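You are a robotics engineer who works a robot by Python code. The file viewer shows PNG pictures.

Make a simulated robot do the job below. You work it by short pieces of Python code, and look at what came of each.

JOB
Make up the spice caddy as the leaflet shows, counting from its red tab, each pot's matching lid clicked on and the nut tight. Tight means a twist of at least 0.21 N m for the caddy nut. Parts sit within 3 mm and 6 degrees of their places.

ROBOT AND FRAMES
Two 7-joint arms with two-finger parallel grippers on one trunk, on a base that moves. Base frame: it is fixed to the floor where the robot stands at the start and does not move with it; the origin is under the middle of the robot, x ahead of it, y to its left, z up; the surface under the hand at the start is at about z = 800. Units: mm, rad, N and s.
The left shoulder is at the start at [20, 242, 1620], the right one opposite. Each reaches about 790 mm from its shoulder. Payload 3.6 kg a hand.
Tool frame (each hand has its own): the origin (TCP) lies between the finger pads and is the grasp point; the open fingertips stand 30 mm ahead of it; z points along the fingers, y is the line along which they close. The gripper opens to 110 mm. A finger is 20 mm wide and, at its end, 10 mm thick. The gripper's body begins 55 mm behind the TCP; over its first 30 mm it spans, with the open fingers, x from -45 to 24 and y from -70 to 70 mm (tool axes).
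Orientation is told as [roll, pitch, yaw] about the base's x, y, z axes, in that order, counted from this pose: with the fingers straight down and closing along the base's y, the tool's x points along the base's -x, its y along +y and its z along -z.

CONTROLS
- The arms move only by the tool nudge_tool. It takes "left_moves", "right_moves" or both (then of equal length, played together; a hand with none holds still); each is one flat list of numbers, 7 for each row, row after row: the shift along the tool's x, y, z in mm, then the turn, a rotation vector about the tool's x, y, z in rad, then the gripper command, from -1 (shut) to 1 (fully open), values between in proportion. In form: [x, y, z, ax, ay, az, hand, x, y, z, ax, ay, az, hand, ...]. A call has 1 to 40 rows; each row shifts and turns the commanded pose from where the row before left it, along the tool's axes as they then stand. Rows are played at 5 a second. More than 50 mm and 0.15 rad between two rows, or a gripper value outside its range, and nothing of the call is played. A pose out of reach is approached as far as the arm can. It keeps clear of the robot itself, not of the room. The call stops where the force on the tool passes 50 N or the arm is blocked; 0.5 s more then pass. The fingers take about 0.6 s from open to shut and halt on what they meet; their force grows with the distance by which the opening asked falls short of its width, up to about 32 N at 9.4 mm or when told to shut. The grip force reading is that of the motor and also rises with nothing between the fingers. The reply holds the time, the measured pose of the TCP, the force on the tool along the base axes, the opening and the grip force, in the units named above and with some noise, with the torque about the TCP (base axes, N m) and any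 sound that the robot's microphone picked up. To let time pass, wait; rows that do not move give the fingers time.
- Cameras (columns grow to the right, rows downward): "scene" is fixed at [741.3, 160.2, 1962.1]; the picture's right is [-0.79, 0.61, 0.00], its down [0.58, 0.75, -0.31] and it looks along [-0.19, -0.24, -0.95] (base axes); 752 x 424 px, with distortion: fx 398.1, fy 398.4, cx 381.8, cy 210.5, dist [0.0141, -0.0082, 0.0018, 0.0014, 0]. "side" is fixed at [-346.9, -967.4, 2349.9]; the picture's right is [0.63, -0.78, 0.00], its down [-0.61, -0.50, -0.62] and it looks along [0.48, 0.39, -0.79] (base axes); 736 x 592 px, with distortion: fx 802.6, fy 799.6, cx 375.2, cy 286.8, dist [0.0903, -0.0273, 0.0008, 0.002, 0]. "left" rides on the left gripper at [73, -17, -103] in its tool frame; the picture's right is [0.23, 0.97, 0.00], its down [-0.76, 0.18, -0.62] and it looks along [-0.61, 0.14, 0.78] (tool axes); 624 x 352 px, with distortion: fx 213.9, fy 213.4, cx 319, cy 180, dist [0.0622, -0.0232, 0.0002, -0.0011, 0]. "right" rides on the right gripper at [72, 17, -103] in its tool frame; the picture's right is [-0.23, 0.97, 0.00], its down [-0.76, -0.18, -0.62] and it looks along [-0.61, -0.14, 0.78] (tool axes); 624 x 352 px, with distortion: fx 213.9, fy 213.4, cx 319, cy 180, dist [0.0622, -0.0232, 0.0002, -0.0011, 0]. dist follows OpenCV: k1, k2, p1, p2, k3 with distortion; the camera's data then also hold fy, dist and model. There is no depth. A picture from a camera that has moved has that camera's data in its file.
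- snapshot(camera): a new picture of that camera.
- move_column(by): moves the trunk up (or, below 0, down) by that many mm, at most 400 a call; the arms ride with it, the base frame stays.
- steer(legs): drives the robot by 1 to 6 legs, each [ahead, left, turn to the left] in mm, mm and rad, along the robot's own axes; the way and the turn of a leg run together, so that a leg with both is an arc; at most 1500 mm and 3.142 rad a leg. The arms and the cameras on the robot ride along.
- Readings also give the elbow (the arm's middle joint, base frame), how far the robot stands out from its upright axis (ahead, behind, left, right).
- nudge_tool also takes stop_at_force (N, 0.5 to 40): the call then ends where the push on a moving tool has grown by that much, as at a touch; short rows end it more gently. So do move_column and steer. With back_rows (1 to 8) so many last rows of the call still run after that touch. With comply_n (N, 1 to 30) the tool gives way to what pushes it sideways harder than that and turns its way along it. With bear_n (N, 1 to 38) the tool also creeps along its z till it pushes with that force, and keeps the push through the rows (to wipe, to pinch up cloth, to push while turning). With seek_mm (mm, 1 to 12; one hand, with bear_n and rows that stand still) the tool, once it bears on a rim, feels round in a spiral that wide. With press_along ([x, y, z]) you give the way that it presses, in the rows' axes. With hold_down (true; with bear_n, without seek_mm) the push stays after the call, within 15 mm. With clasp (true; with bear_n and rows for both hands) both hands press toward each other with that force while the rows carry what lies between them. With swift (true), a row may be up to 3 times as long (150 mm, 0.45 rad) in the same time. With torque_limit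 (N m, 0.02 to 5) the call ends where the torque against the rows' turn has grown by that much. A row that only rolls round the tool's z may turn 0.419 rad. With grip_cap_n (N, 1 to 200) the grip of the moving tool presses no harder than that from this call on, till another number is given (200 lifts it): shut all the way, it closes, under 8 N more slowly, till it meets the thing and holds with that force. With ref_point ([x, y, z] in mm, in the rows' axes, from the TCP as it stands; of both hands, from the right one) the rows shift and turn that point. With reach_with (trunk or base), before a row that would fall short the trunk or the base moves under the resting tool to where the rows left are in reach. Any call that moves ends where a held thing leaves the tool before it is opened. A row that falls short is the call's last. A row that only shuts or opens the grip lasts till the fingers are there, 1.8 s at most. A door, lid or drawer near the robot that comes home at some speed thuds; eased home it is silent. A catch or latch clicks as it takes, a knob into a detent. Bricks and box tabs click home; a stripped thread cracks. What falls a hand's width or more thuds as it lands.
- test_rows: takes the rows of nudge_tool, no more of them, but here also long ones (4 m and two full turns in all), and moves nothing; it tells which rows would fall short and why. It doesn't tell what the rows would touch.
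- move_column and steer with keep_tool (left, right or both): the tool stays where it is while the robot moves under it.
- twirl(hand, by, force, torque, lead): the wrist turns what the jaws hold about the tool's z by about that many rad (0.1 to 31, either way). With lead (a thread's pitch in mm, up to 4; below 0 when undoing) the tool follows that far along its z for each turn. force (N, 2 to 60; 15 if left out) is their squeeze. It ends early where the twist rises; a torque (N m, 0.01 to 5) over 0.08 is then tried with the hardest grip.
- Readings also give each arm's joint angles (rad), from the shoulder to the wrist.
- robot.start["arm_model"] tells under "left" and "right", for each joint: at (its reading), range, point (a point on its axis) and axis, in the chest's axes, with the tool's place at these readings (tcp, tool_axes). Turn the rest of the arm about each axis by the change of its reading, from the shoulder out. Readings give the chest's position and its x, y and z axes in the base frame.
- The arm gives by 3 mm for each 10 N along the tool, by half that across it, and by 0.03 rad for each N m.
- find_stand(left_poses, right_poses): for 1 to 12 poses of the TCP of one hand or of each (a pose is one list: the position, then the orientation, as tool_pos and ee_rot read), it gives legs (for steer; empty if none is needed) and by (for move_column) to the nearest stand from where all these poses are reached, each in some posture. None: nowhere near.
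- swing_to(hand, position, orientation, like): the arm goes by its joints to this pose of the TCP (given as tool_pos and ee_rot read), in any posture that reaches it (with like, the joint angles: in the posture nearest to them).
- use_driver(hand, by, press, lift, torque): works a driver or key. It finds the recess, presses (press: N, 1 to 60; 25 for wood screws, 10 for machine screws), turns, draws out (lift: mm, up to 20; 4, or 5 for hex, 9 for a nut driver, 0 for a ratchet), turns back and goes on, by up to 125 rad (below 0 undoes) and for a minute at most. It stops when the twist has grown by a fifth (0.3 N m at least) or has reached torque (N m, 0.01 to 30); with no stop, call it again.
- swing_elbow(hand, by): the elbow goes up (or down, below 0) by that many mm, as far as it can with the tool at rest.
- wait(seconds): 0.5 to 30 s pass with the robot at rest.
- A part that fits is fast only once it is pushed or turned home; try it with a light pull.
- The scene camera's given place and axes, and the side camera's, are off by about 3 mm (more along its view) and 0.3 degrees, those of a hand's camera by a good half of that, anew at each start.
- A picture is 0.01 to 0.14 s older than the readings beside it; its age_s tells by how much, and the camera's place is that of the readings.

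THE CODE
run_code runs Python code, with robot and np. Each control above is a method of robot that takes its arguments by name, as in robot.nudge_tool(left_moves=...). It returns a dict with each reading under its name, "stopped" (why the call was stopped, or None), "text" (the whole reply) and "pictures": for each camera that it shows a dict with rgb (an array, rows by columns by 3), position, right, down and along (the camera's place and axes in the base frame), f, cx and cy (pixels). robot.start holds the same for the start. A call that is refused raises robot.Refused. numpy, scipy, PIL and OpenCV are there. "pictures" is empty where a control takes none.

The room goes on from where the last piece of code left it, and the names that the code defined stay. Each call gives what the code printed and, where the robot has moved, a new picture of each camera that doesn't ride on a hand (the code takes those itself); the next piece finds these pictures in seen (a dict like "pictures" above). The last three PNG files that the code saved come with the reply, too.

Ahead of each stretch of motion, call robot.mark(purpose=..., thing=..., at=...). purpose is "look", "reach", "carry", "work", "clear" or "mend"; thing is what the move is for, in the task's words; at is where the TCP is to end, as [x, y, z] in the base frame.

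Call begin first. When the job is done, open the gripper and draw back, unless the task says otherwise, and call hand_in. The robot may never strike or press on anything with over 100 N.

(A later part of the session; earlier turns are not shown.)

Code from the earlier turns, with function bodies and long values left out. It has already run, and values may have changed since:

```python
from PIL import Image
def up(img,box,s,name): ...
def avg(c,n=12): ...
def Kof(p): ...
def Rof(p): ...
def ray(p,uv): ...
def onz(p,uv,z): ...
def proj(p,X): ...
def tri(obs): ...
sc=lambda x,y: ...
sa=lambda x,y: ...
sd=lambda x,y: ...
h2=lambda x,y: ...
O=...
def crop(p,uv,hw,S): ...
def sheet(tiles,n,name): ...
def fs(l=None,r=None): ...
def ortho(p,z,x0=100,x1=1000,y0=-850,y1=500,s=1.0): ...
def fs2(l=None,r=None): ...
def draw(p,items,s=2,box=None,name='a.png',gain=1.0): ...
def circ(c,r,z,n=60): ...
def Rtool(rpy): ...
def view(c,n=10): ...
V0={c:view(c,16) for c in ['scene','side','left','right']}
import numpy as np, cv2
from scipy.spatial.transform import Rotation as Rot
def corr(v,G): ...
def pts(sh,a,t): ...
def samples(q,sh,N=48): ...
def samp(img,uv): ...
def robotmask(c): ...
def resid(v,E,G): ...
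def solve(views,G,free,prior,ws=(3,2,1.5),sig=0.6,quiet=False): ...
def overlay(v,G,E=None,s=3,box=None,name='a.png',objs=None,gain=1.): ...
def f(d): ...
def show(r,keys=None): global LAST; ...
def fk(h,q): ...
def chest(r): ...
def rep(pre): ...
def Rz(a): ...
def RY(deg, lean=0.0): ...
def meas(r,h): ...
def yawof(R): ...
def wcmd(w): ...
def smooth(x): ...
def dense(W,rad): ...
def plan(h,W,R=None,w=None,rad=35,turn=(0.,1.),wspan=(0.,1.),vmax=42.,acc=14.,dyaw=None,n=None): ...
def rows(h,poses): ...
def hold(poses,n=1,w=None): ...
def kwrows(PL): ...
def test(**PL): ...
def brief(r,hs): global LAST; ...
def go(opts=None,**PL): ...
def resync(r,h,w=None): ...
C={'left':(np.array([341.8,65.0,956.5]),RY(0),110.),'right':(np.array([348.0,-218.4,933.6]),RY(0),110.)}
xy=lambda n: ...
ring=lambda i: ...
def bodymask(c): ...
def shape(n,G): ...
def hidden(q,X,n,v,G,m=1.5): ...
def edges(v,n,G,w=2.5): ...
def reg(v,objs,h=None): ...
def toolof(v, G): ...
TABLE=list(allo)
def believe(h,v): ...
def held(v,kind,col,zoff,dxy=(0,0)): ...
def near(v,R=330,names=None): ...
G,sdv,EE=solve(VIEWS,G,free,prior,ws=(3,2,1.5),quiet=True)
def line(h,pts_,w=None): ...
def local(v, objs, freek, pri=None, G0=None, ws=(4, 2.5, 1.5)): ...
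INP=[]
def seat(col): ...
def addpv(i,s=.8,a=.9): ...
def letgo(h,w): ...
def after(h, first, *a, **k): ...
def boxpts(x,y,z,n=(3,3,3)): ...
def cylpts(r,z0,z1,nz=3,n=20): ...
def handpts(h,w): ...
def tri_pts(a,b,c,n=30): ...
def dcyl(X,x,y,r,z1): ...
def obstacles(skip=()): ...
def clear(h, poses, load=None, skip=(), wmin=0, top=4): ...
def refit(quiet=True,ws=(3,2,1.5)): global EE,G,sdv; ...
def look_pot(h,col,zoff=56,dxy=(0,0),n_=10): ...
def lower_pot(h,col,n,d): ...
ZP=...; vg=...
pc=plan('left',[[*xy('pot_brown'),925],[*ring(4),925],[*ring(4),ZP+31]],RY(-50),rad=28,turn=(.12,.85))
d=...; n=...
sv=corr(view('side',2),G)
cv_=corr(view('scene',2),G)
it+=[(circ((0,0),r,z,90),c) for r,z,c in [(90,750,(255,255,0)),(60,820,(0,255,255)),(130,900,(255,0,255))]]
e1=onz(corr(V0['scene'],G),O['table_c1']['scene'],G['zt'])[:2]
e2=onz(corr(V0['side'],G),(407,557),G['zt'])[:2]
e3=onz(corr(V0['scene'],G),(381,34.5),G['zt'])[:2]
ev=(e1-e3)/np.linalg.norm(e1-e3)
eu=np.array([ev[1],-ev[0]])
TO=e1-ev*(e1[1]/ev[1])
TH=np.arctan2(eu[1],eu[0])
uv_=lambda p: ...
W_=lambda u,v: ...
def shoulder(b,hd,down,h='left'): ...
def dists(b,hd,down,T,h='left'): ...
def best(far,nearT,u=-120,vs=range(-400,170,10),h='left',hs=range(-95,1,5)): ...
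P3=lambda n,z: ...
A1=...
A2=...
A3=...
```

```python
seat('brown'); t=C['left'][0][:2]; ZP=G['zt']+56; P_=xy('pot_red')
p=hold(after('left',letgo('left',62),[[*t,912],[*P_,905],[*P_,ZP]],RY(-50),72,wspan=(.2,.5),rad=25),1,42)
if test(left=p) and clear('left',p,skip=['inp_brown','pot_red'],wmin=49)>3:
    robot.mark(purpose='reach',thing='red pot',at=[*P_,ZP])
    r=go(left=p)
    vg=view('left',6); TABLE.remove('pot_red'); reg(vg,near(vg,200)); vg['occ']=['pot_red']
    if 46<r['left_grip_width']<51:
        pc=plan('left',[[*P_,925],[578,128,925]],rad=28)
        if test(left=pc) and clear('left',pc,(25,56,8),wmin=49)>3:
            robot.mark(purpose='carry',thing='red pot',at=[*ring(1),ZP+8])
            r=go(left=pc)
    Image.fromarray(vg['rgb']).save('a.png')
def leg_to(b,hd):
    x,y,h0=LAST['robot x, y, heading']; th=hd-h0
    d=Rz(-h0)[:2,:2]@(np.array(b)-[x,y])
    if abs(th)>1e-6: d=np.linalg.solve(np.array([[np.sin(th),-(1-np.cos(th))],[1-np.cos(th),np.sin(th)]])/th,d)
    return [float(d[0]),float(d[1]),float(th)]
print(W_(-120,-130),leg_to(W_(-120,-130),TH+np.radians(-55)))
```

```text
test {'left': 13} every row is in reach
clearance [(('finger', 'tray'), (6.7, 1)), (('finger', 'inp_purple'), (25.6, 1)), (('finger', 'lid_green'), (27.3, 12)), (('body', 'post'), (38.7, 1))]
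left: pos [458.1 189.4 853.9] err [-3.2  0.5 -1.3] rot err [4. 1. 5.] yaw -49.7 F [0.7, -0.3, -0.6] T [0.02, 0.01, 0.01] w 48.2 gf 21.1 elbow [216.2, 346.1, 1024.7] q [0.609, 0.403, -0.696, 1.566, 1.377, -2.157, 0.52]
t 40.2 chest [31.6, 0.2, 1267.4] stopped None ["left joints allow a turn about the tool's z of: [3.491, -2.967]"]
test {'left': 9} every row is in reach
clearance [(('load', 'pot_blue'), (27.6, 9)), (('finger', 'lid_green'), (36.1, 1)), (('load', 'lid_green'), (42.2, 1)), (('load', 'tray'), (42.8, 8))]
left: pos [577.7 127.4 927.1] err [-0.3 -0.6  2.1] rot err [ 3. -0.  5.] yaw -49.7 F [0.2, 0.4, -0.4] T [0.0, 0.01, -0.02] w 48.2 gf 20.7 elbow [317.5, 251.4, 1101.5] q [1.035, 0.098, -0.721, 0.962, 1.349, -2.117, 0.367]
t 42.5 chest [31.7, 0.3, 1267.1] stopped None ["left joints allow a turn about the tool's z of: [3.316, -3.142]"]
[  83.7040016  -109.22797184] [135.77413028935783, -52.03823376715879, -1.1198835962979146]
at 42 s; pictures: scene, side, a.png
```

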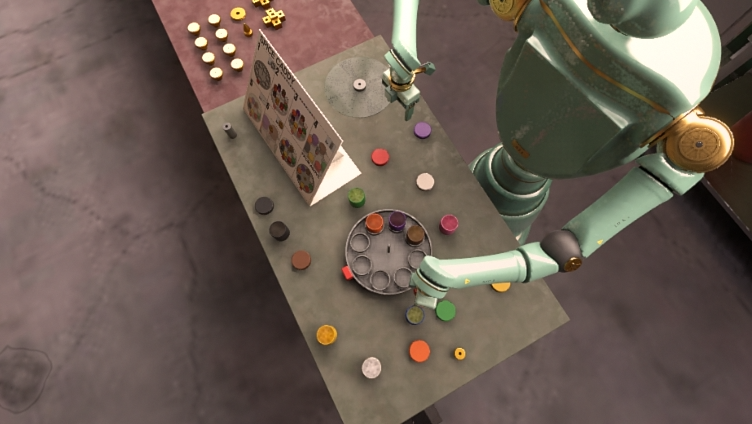

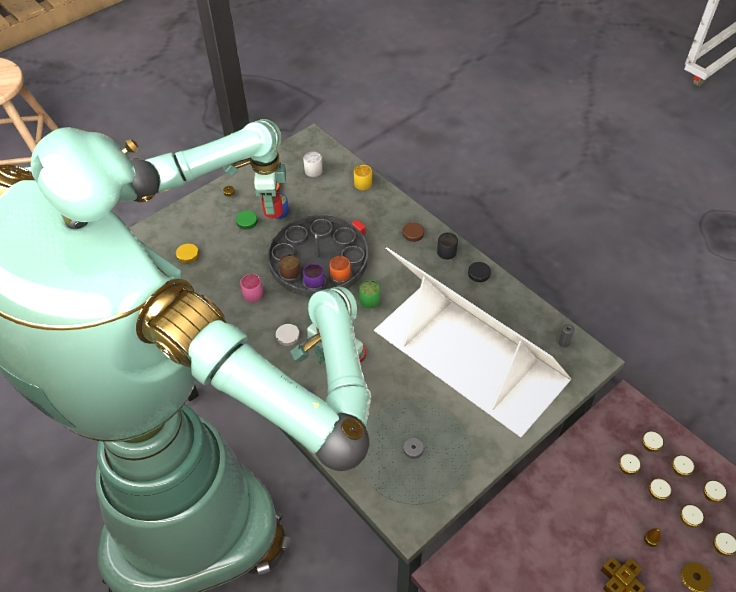

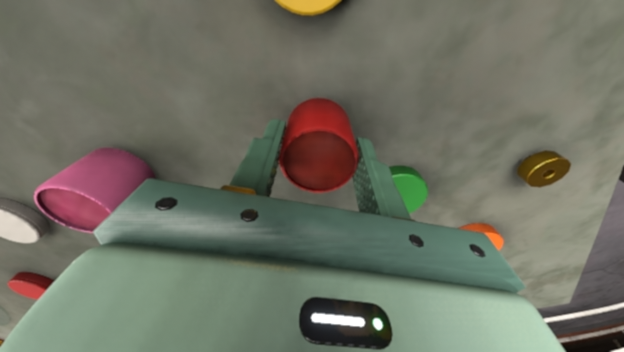

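```python
robot.mark(purpose='carry',thing='red pot',at=[*ring(1),ZP+8])
r=robot.steer(legs=[leg_to(W_(-120,-130),TH+np.radians(-55))],keep_tool='left'); brief(r,['left']); print(r['robot x, y, heading'],uv_(r['robot x, y, heading']),r['right_tool_pos'],r['right_ee_rot'])
```

```text
left: pos [578.4 127.8 926.8] err [ 0.4 -0.2  1.8] rot err [ 5. -3.  1.] yaw -50.0 F [0.0, 0.1, -0.7] T [0.0, 0.0, 0.03] w 48.2 gf 20.7 elbow [388.2, 343.9, 1090.5] q [0.244, 0.962, -0.243, 1.916, 1.723, -2.14, 0.798]
t 47.1 chest [79.2, -52.6, 1267.9] stopped None ['cut short: leg 1']
[55.2, -36.5, -0.507] [-159.72362384  -62.74028171] [154.8, -472.9, 945.4] [-0.001, 0.001, -0.51]
at 47 s; pictures: scene, side
```

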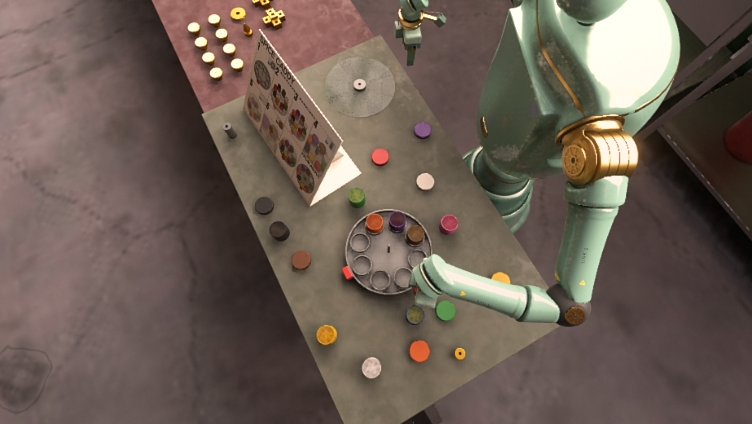

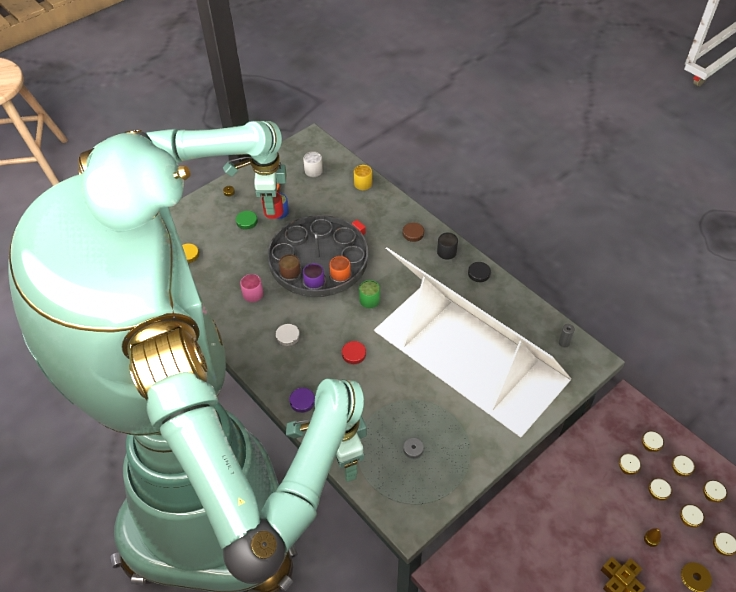

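```python
print(r['text'][-500:])
def sync_idle(h):
    p,R=meas(LAST,h); C[h]=(p,RY(yawof(R)),C[h][2])
sync_idle('right')
C['left']=(C['left'][0]+[0,0,1.],C['left'][1],C['left'][2])
pc=plan('left',[[*ring(1),922],[*ring(1),ZP+31]],rad=28)
if test(left=pc) and clear('left',pc,(25,56,8),wmin=49)>3:
    robot.mark(purpose='carry',thing='red pot',at=[*ring(1),ZP+8])
    r=go(left=pc)
    v,n,d=look_pot('left','red'); rep([f"v{v['id']}"])
```

```text
ight_force: [0.1, -0.3, 0.1]
right_wrist_torque: [0.01, 0.03, 0.0]
right_grip_width: 74.2
right_grip_force: 0.1
right_joint angles: [0.225, 1.232, -0.499, 2.313, 1.695, -1.888, 1.464]
right_elbow: [-124.2, -546.6, 1154.8]
trunk travel left (down, up): [-381.0, 382.0]
robot x, y, heading: [55.2, -36.5, -0.507]
stands out: [435.0, 325.0, 570.0, 607.0]
chest position: [79.2, -52.6, 1267.9]
chest axes: [[0.8711, -0.4839, -0.0844], [0.4856, 0.8742, 0.0002], [0.0737, -0.0412, 0.9964]]
cut short: leg 1
test {'left': 7} every row is in reach
clearance [(('load', 'tray'), (4.0, 7)), (('load', 'pot_blue'), (28.2, 1)), (('finger', 'tray'), (30.0, 7)), (('finger', 'post'), (41.4, 7))]
left: pos [648.9  27.5 883.4] err [ 1.1 -1.7 -2.8] rot err [ 5. -3.  1.] yaw -50.0 F [-0.2, 0.0, -1.2] T [0.0, -0.04, 0.01] w 48.2 gf 21.4 elbow [432.5, 220.3, 1050.9] q [0.623, 0.606, -0.454, 1.438, 1.471, -2.136, 0.661]
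t 48.8 chest [79.6, -52.6, 1268.3] stopped None ["left joints allow a turn about the tool's z of: [3.665, -3.491]"]
tool-cmd [ 1.2 -1.2 -0.9] pot-tool [  1.3  -2.  -55.8] pot-ring [ 2.72 -3.46] over ring 9.4 edges {'pot_green': 30, 'pot_yellow': 20, 'pot_white': 39, 'inp_purple': 11, 'inp_orange': 30, 'ring1': 25, 'ring2': 26, 'ring5': 19, 'ring6': 26, 'ring7': 24, 'hp15_red': 46}
v15.0 -0.92±0.33 | v15.1 0.41±0.31 | v15.2 0.70±0.30 | v15.3 0.17±0.71 | v15.4 1.24±0.58 | v15.5 -0.34±0.51
at 49 s; pictures: scene, side, a.png
```

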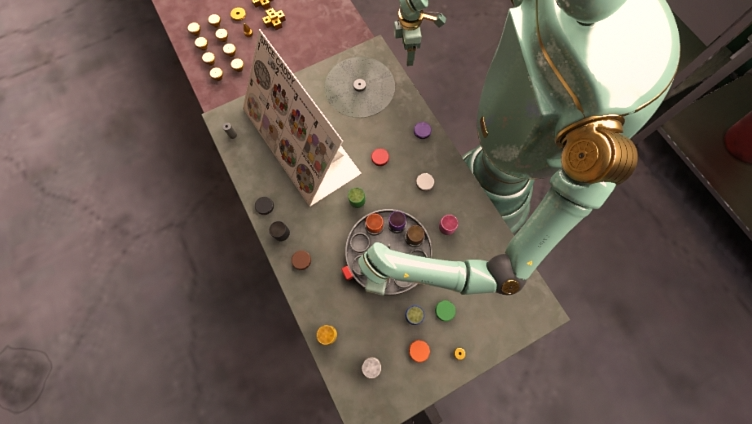

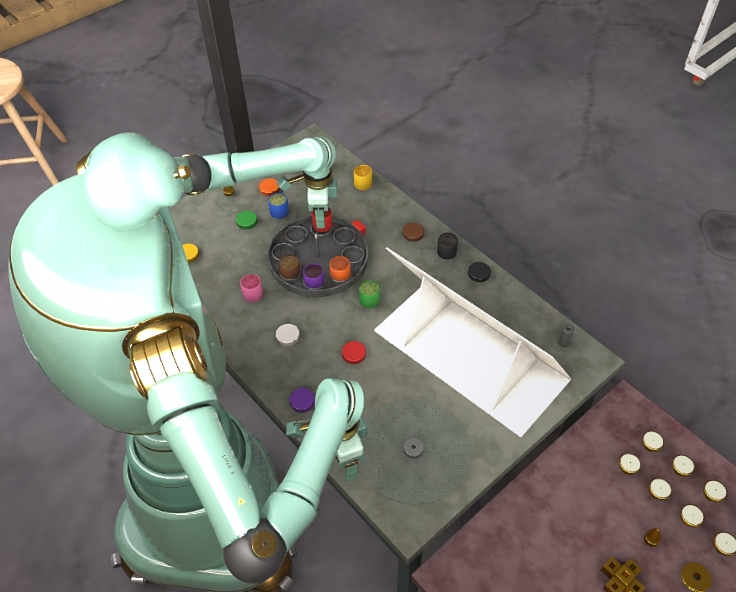

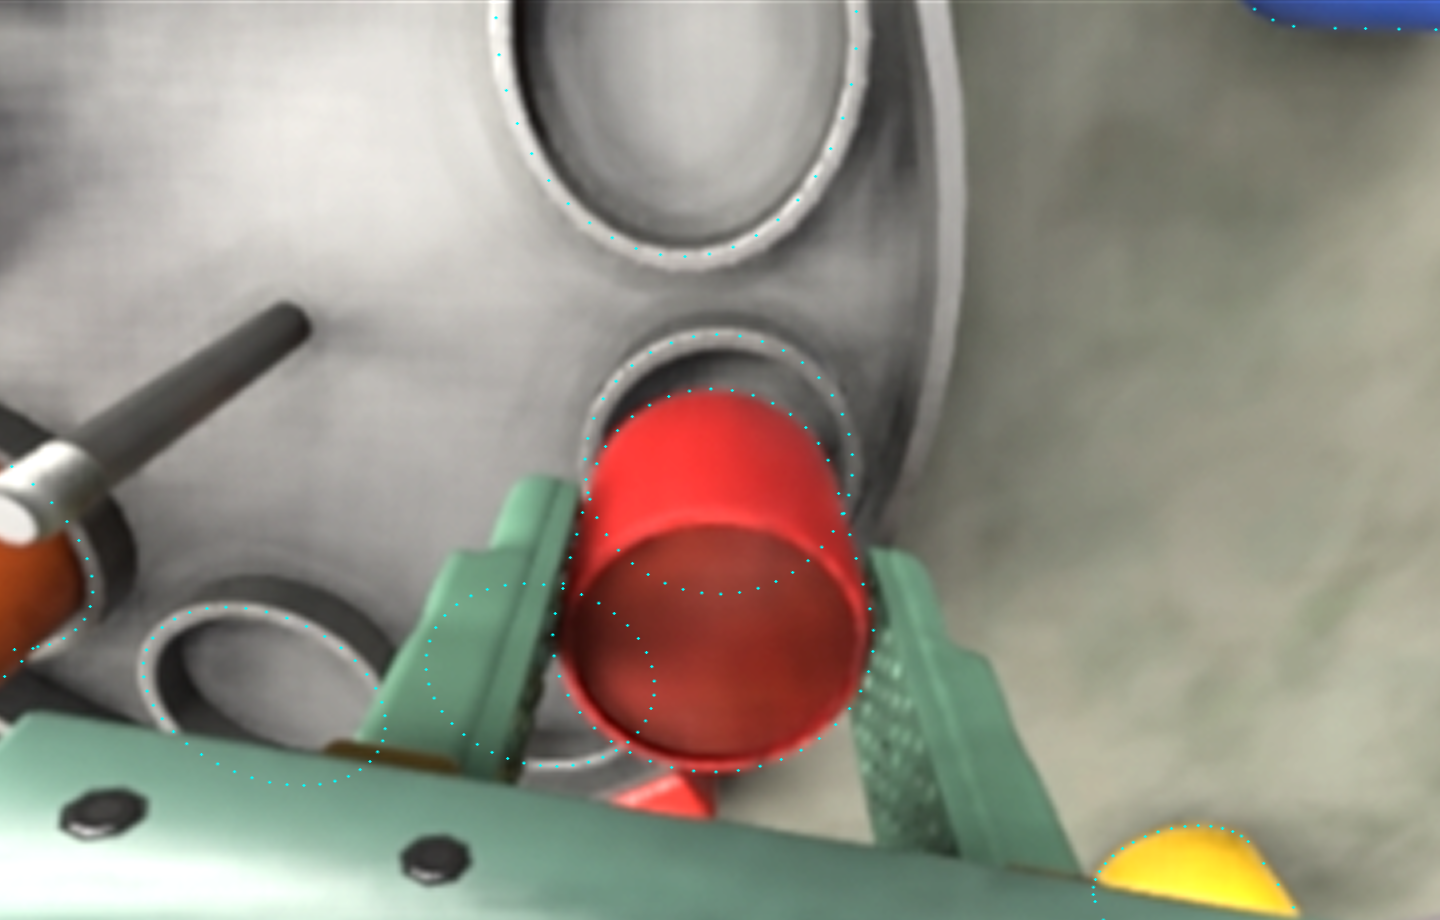

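```python
def step_pot(h,col,v,n,d,zoff=56):
    off=np.r_[xy(n),G[n+'.z']]-toolof(v,G)
    p=C[h][0]; dz=G[n+'.z']-G['zt']-G['hr']-3.5
    go(**{h:line(h,[p+[-d[0]*.6,-d[1]*.6,-dz*.5],p+[-d[0],-d[1],-dz]])})
    return look_pot(h,col,-off[2],off[:2])
v,n,d=step_pot('left','red',v,n,d)
```

```text
left: pos [647.2  30.2 881.2] err [ 0.9 -1.3  1.9] rot err [ 3. -4.  1.] yaw -50.0 F [0.0, -0.4, -0.7] T [-0.02, -0.04, 0.03] w 48.2 gf 21.1 elbow [431.2, 224.4, 1048.8] q [0.602, 0.613, -0.45, 1.45, 1.461, -2.119, 0.653]
t 49.7 chest [79.7, -52.7, 1268.3] stopped None ["left joints allow a turn about the tool's z of: [3.665, -3.491]"]
tool-cmd [-0.1  0.2  0.7] pot-tool [  1.   -1.9 -55.9] pot-ring [-0.33  0.21] over ring 4.2 edges {'pot_green': 28, 'pot_yellow': 15, 'pot_white': 39, 'pot_blue': 12, 'inp_purple': 12, 'inp_orange': 31, 'ring1': 22, 'ring2': 26, 'ring5': 20, 'ring6': 23, 'ring7': 21, 'hp16_red': 47}
at 50 s; pictures: scene, side, a.png
```

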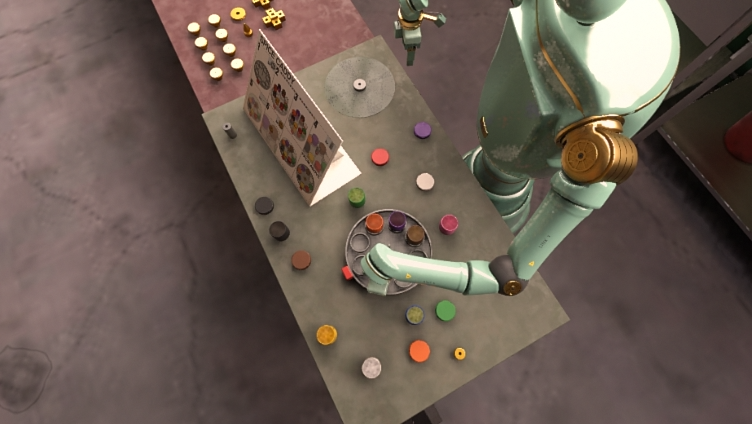

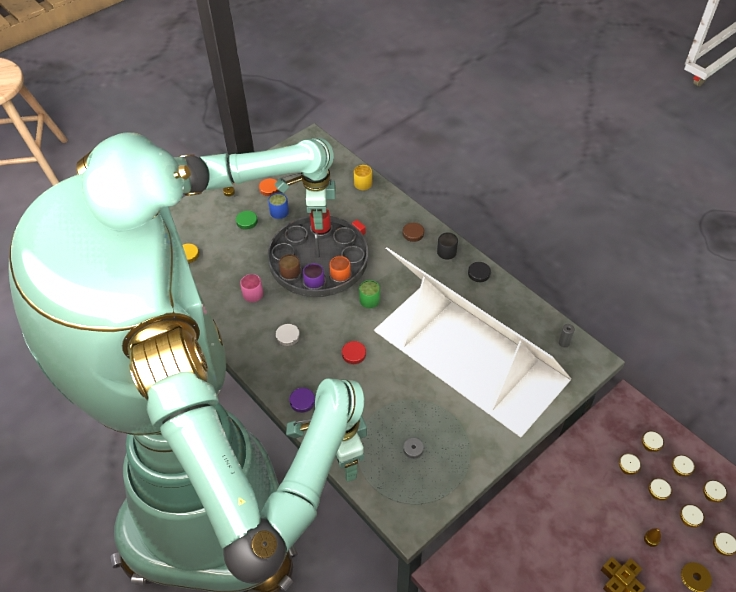

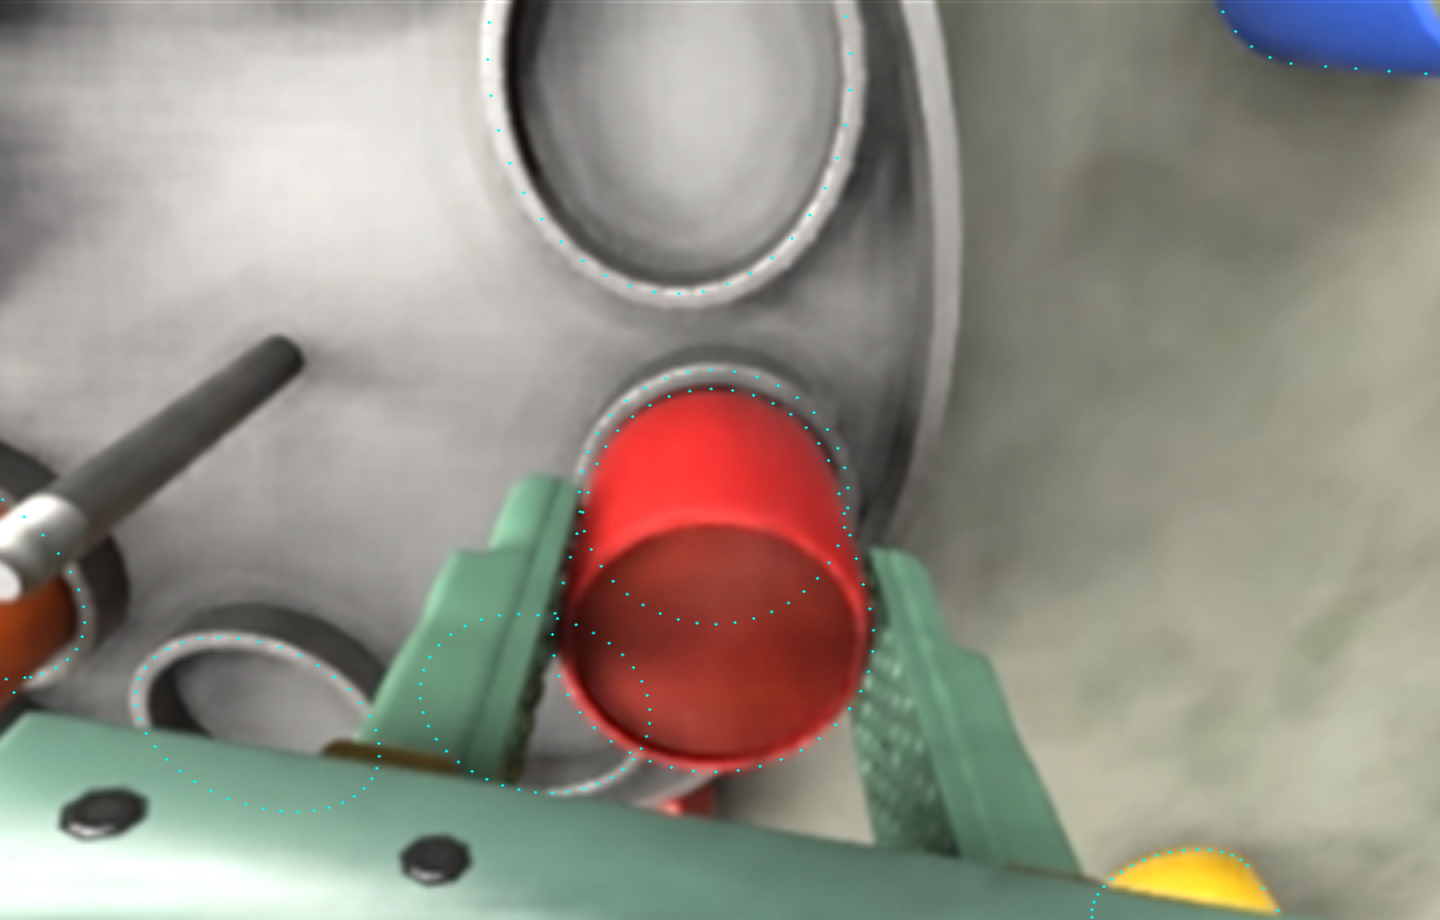

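```python
ok=lower_pot('left','red',n,d)
if ok: seat('red')
t=C['left'][0][:2]; Rg=RY(-90,.2)
Tg=np.r_[xy('pot_green'),G['zt']+37.5]-19*Rg[:,2]
p=hold(after('left',letgo('left',62),[[*t,925],[600,-100,930],Tg+[0,12,62],Tg],Rg,72,turn=(.12,.72),wspan=(.2,.5),rad=[25,60,25]),1,42)
print(Tg); test(left=p); clear('left',p,skip=['inp_red','pot_green'],wmin=49,top=7)
```

```text
left: pos [645.9  30.8 862.3] err [-0.7 -0.7  2.5] rot err [ 7. -7.  1.] yaw -50.0 F [-0.1, 0.0, 1.5] T [0.02, -0.01, 0.02] w 48.2 gf 20.1 elbow [425.8, 219.5, 1048.7] q [0.592, 0.593, -0.457, 1.407, 1.401, -2.054, 0.599]
t 51.6 chest [79.4, -52.6, 1268.3] stopped stopped in row 6 (left hand): the force on the tool changed by as much as was asked; the commanded pose now lies on the row's line, as far along as the tool got ["left joints allow a turn about the tool's z of: [3.491, -3.665]", "stopped in row 6 (left hand): the force on the tool changed by as much as was asked; the commanded pose now lies on the row's line, as far along as the tool got"]
expected floor at 863.3 got 862.3
[ 555.39710199 -205.06828603  855.44917411]
test {'left': 16} every row is in reach
clearance [(('finger', 'tray'), (6.5, 1)), (('finger', 'post'), (16.1, 6)), (('body', 'post'), (33.8, 1)), (('finger', 'inp_orange'), (38.2, 10)), (('body', 'leaflet'), (40.2, 15)), (('wrist', 'leaflet'), (40.3, 15)), (('finger', 'inp_purple'), (49.8, 9))]
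at 52 s; pictures: scene, side
```

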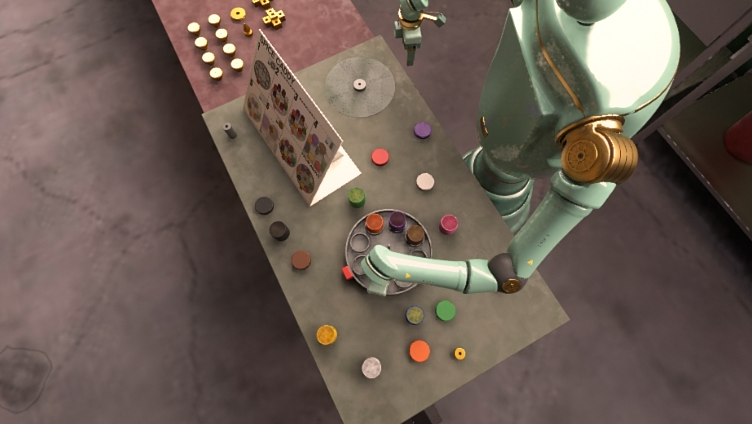

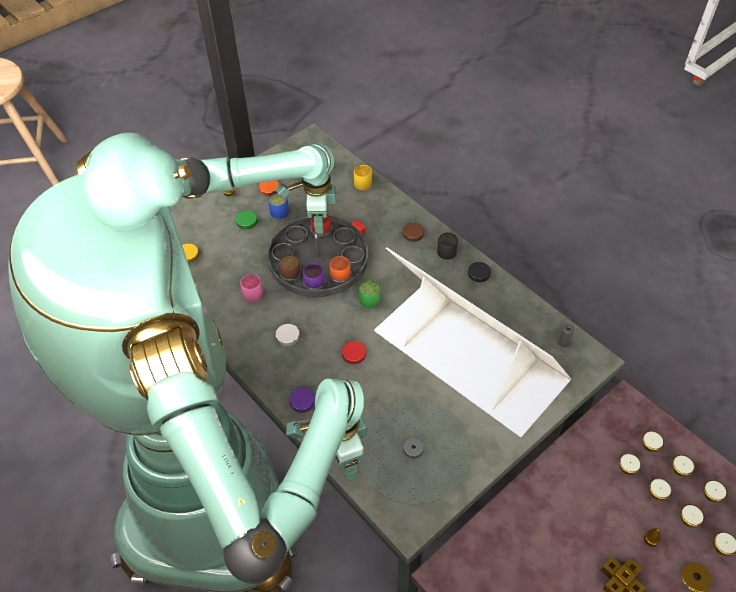

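```python
robot.mark(purpose='reach',thing='green pot',at=list(Tg))
r=go(left=p)
vg=view('left',6); TABLE.remove('pot_green'); reg(vg,near(vg,250)+INP); vg['occ']=['pot_green']+INP
def inhand(v,kind,col,ctr):
    # where the gripped thing is from the TCP, in tool axes, from one picture
    n=f"{kind}0_{col}"; T=toolof(v,G); g=dict(G); pr_={}
    for k,x,s in zip('xyz',ctr,(3,3,.5)): g[f'{n}.{k}']=x; pr_[f'{n}.{k}']=(x,s)
    g,s,E=local(dict(v,occ=[]),[n],list(pr_),pr_,g)
    X=np.array([g[f'{n}.{k}'] for k in 'xyz']); return C[v['cam']][1].T@(X-T)
refit()
oh=inhand(vg,'hp','green',[*xy('pot_green'),G['zt']]); print(oh.round(1),toolof(vg,G)-C['left'][0])
believe('left',vg)
Rp=RY(-70,.2); Tp=np.r_[ring(2),G['zt']+28]-Rp@oh
T0=C['left'][0]
pc=plan('left',[T0+[0,6,76],[520,-40,935],[Tp[0],Tp[1],932],Tp],Rp,rad=[28,60,28],turn=(.3,.85))
test(left=pc); clear('left',pc,(27,56,8),wmin=49,top=6)
Image.fromarray(vg['rgb']).resize((1248,704),Image.LANCZOS).save('a.png')
```

```text
left: pos [ 554.9 -204.5  853.5] err [-0.5  0.6 -1.9] rot err [ 4.  1. -0.] yaw -90.0 F [-0.9, 0.5, -0.2] T [0.01, 0.02, -0.01] w 48.8 gf 22.1 elbow [410.4, 81.1, 1029.3] q [0.723, 0.173, -0.689, 1.271, 1.183, -1.84, 0.106]
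t 55.9 chest [79.6, -52.8, 1268.3] stopped None ["left joints allow a turn about the tool's z of: [3.142, -3.142]"]
[ 5.4 -0.5 54.8] [-0.08489985  1.08779496 -1.89445168]
test {'left': 14} every row is in reach
clearance [(('load', 'tray'), (-0.3, 14)), (('load', 'post'), (4.9, 9)), (('finger', 'inp_red'), (17.9, 14)), (('load', 'inp_orange'), (18.3, 5)), (('finger', 'post'), (19.2, 8)), (('load', 'inp_red'), (19.5, 12))]
at 56 s; pictures: scene, side, a.png
```

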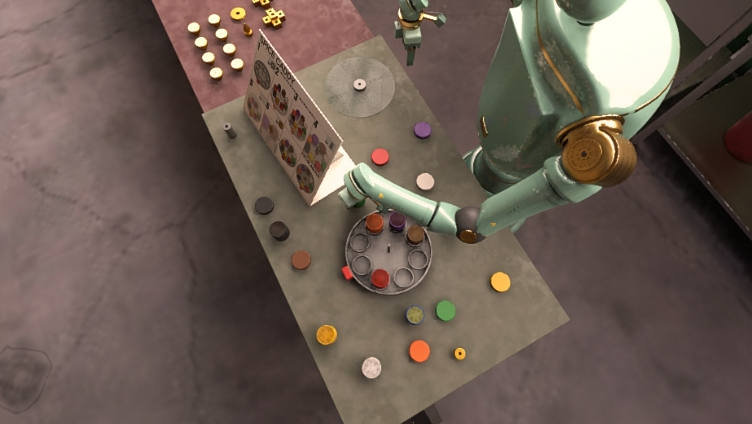

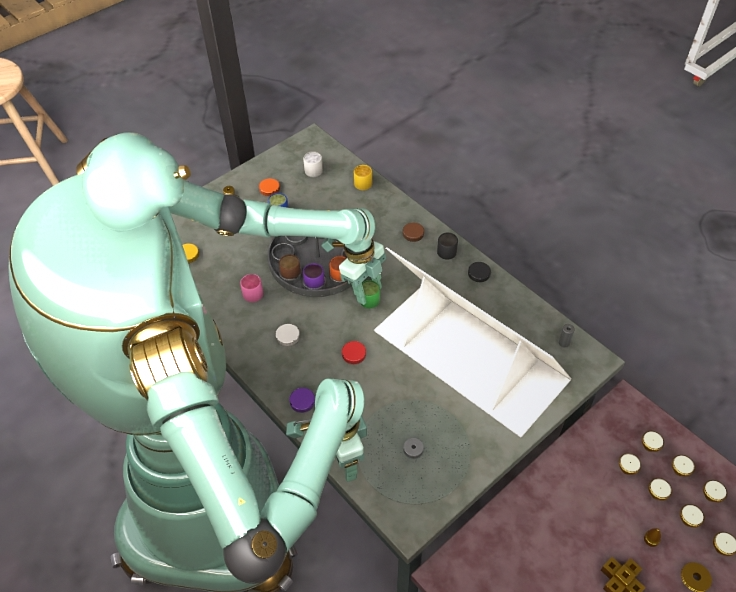

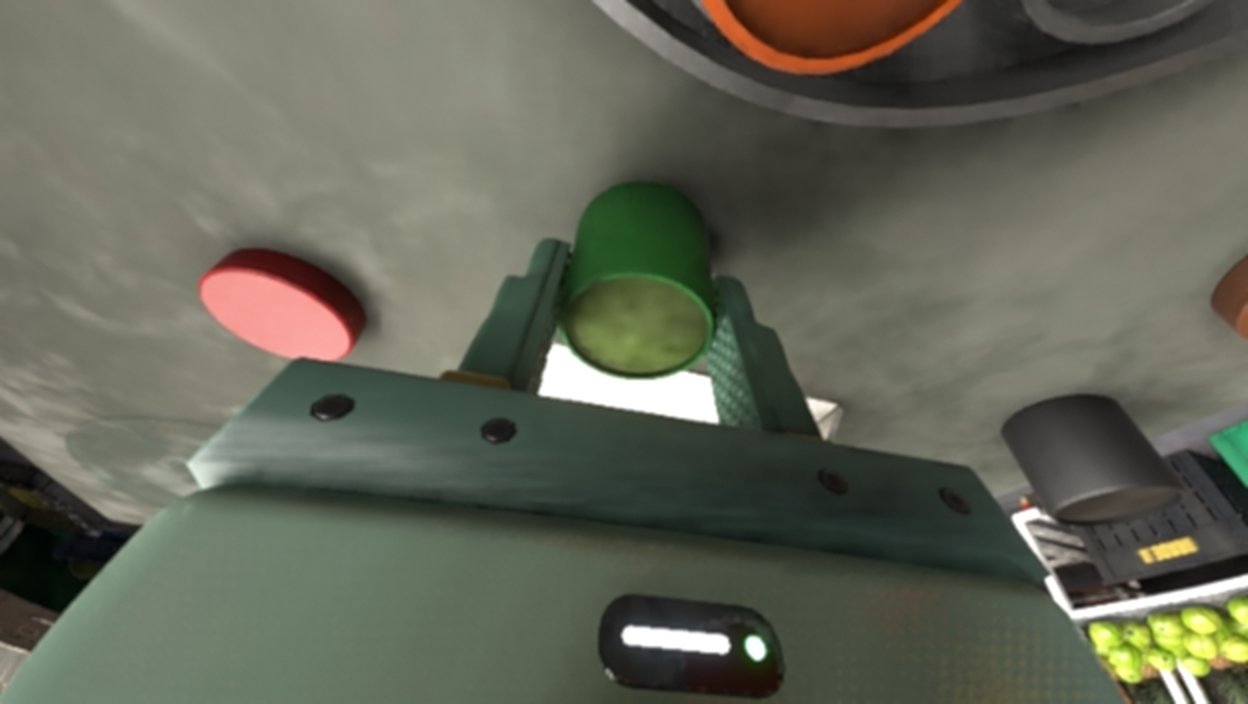

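```python
Tp=np.r_[ring(2),G['zt']+29]-Rp@oh
pc=plan('left',[T0+[0,8,85],[570,-60,958],[Tp[0],Tp[1],952],Tp],Rp,rad=[30,60,28],turn=(.3,.85))
if test(left=pc) and clear('left',pc,(27,56,8),wmin=49,skip=['tray'])>8:
    robot.mark(purpose='carry',thing='green pot',at=list(Tp-[0,0,21]))
    r=go(left=pc); o=Rp@oh
    v,n,d=look_pot('left','green',-o[2],o[:2])
```

```text
test {'left': 15} every row is in reach
clearance [(('load', 'post'), (14.8, 10)), (('finger', 'inp_red'), (17.9, 15)), (('load', 'inp_red'), (19.5, 13)), (('load', 'inp_orange'), (28.8, 5))]
left: pos [587.8  68.8 884.3] err [-1.1 -1.   1.2] rot err [ 3.  2. -7.] yaw -70.4 F [-0.8, 0.0, -0.8] T [-0.02, 0.01, 0.0] w 48.8 gf 19.0 elbow [366.5, 298.5, 1033.6] q [0.211, 0.712, -0.171, 1.826, 1.456, -1.948, 0.223]
t 59.5 chest [80.5, -51.5, 1267.4] stopped None ["left joints allow a turn about the tool's z of: [3.142, -2.793]"]
tool-cmd [-0.7 -1.1  0.6] pot-tool [  1.5  -5.5 -54.1] pot-ring [-0.59 -1.21] over ring 9.9 edges {'lid_white': 27, 'pot_yellow': 41, 'pot_blue': 29, 'inp_brown': 27, 'ring2': 21, 'ring3': 48, 'ring4': 26, 'ring5': 12, 'rim': 38, 'hp18_green': 44}
at 59 s; pictures: scene, side, a.png
```

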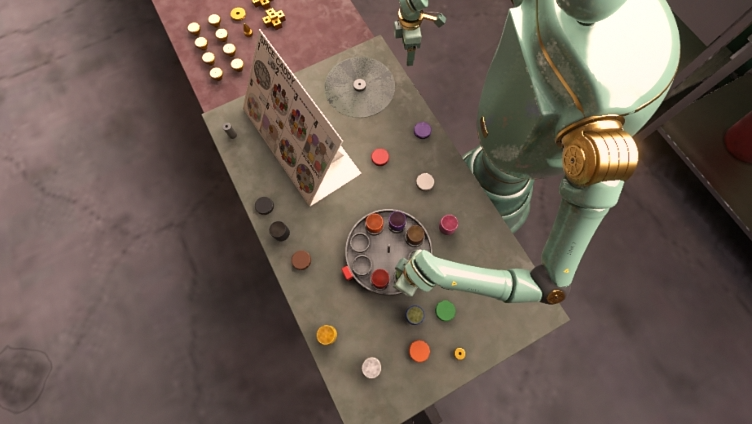

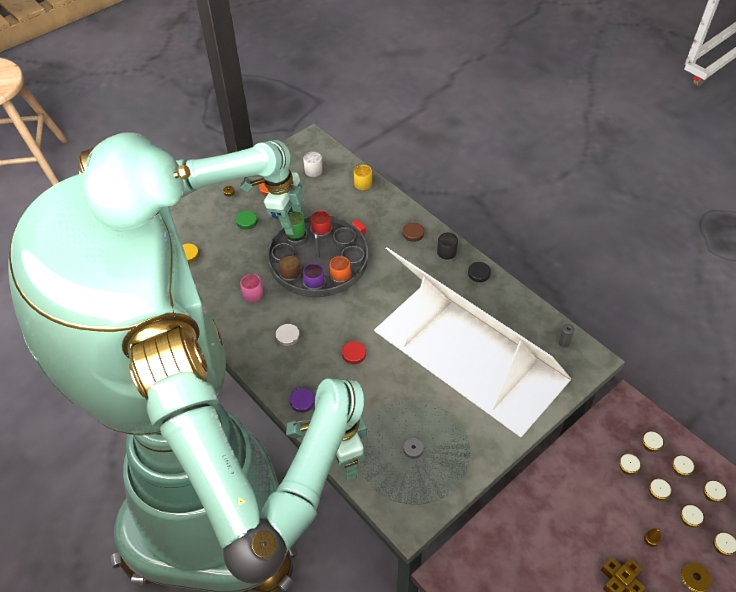

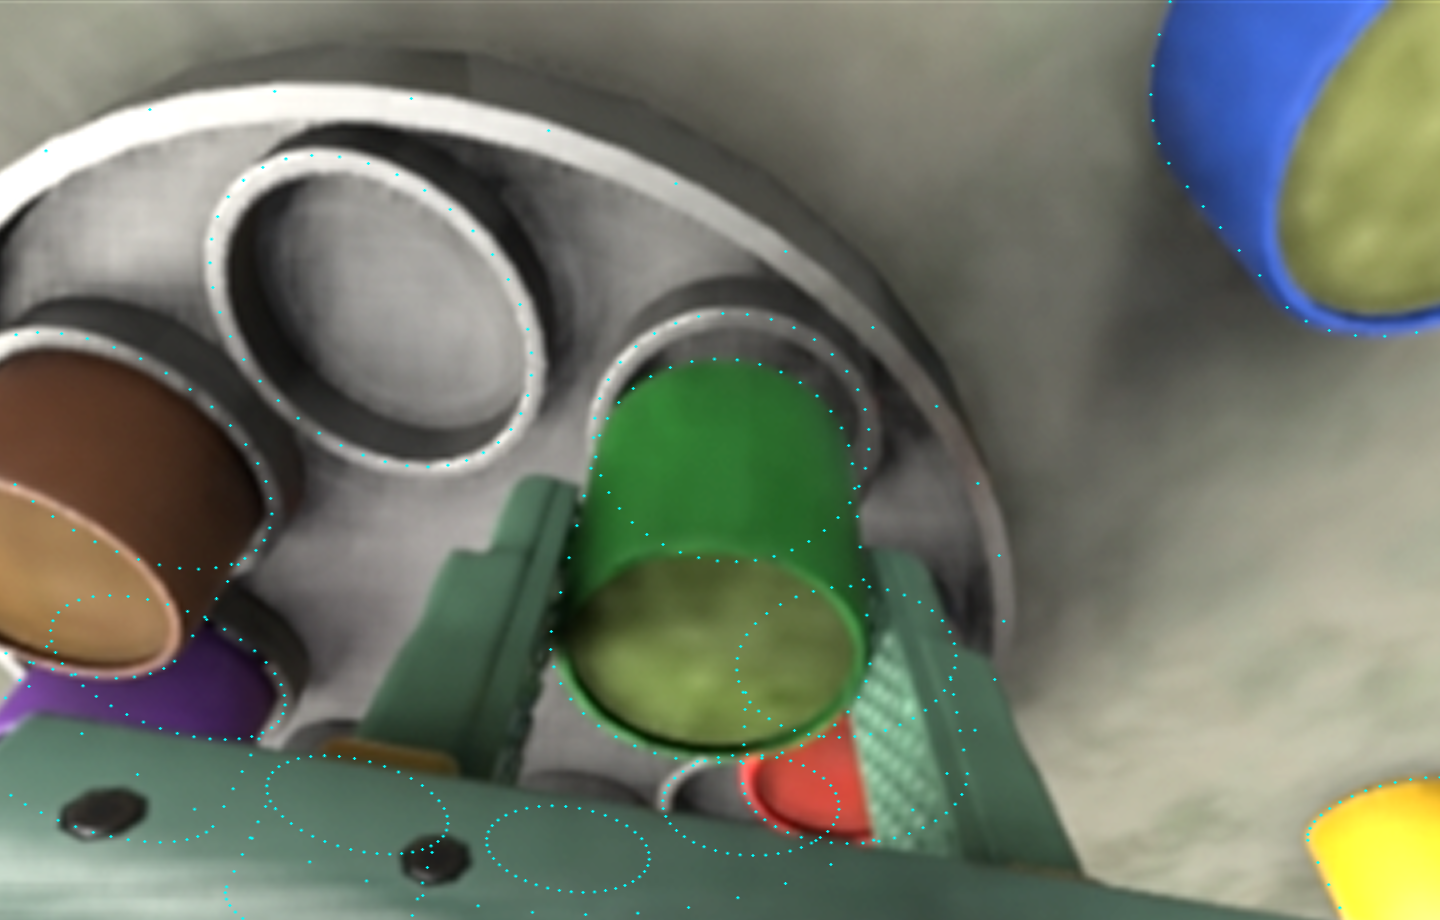

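```python
ok=lower_pot('left','green',n,d)
if ok:
    seat('green'); t=C['left'][0][:2]
    p=after('left',letgo('left',62),[[*t,915],[715,140,918]],RY(-10),72,turn=(.25,1),wspan=(.3,.8),rad=25)
    if test(left=p) and clear('left',p,skip=['inp_green'],wmin=49)>2:
        robot.mark(purpose='reach',thing='white pot',at=[*xy('pot_white'),ZP])
        r=go(left=p)
        r=robot.steer(legs=[leg_to(W_(-120,-130),TH+np.radians(-55))],keep_tool='left'); brief(r,['left']); print(r['robot x, y, heading'],uv_(r['robot x, y, heading']),r['right_tool_pos'],r['right_ee_rot'])
```

```text
left: pos [588.9  69.  861.9] err [ 0.2 -0.9  3.8] rot err [ 3.  3. -8.] yaw -70.4 F [-1.4, -0.3, 2.4] T [0.04, 0.03, -0.04] w 48.8 gf 19.3 elbow [354.0, 288.3, 1023.9] q [0.194, 0.667, -0.161, 1.766, 1.382, -1.894, 0.143]
t 62.0 chest [80.3, -51.6, 1267.6] stopped stopped in row 8 (left hand): the force on the tool changed by as much as was asked; the commanded pose now lies on the row's line, as far along as the tool got ["left joints allow a turn about the tool's z of: [3.142, -3.491]", "stopped in row 8 (left hand): the force on the tool changed by as much as was asked; the commanded pose now lies on the row's line, as far along as the tool got"]
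expected floor at 861.6 got 861.9
test {'left': 13} every row is in reach
clearance [(('finger', 'tray'), (4.1, 1)), (('finger', 'inp_red'), (17.5, 1)), (('finger', 'pot_blue'), (43.4, 8)), (('finger', 'inp_brown'), (50.5, 2))]
left: pos [715.6 140.  917.9] err [ 0.6  0.  -0.1] rot err [1. 5. 1.] yaw -10.0 F [0.1, 0.5, -0.8] T [-0.02, -0.01, 0.03] w 71.4 gf 0.0 elbow [447.4, 247.0, 1079.0] q [0.672, 0.705, -0.237, 1.215, 1.48, -2.164, 1.028]
t 65.0 chest [80.6, -51.6, 1267.6] stopped None ["left joints allow a turn about the tool's z of: [4.014, -1.92]"]
left: pos [717.2 136.2 917.5] err [ 2.2 -3.8 -0.5] rot err [ 5. -8. -5.] yaw -10.3 F [0.5, 0.4, -0.2] T [0.0, 0.01, 0.04] w 71.4 gf 0.1 elbow [431.8, 191.5, 1098.6] q [-0.754, 0.618, 1.185, 1.581, 1.663, -2.028, 0.77]
t 70.4 chest [96.0, -137.0, 1268.3] stopped None []
[80.2, -109.1, -1.125] [-123.47965474 -130.43174871] [-85.8, -523.2, 945.5] [0.0, 0.003, -1.127]
at 70 s; pictures: scene, side
```

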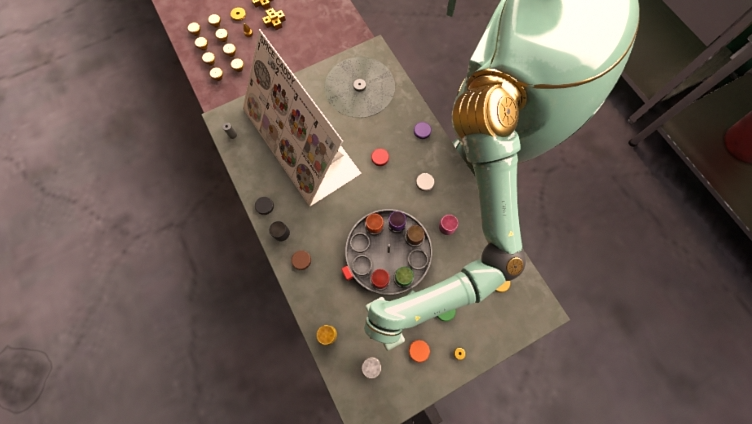

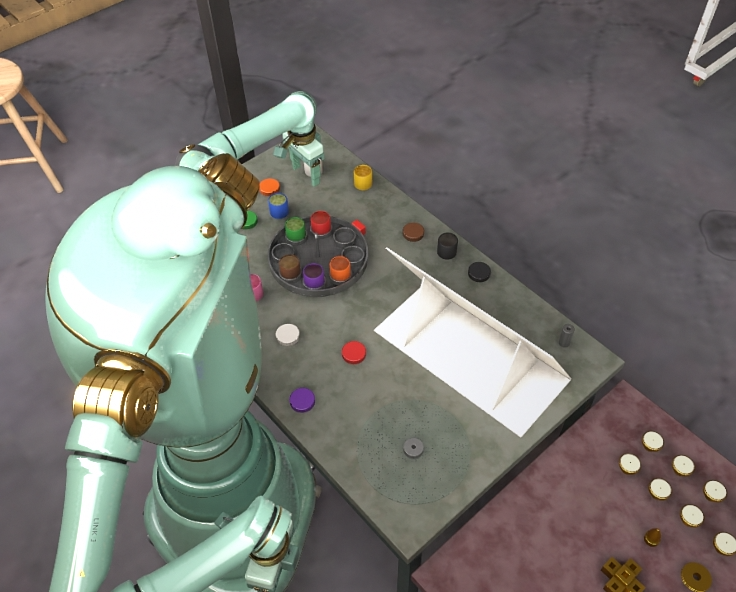

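```python
sync_idle('right')
v=view('left',8); reg(v,near(v,450)+INP); refit(ws=(4,2,1.5)); print(toolof(v,G)-C['left'][0]); rep([f"v{v['id']}",'pot_white','pot_yellow'])
C['left']=(toolof(v,G),Rot.from_rotvec([.003,-.005,-.003]).as_matrix()@C['left'][1],C['left'][2])
P_=xy('pot_white'); ZP=G['zt']+56
p=hold(plan('left',[[*P_,905],[*P_,ZP]],RY(15),72,turn=(0,.7),rad=25),1,42)
pc=after('left',p,[[*P_,924],[*ring(3),924],[*ring(3),ZP+30]],RY(20),rad=28,turn=(.15,.85))
test(left=pc); clear('left',p,skip=['pot_white'],wmin=49)
overlay(v,G,s=2,name='a.png')
```

```text
[ 1.63510235 -3.12691414  0.2728667 ]
pot_yellow.x 854.14±0.45 | pot_yellow.y 59.62±0.43 | pot_white.x 807.37±0.45 | pot_white.y 199.44±0.45 | v19.0 0.36±0.34 | v19.1 0.04±0.33 | v19.2 -0.43±0.29 | v19.3 -0.20±0.74 | v19.4 0.33±0.64 | v19.5 0.07±0.59
test {'left': 23} every row is in reach
clearance [(('finger', 'inp_red'), (67.1, 1)), (('finger', 'pot_yellow'), (68.4, 8)), (('finger', 'pot_blue'), (71.2, 1)), (('finger', 'tray'), (75.3, 1))]
at 70 s; pictures: scene, side, a.png
```

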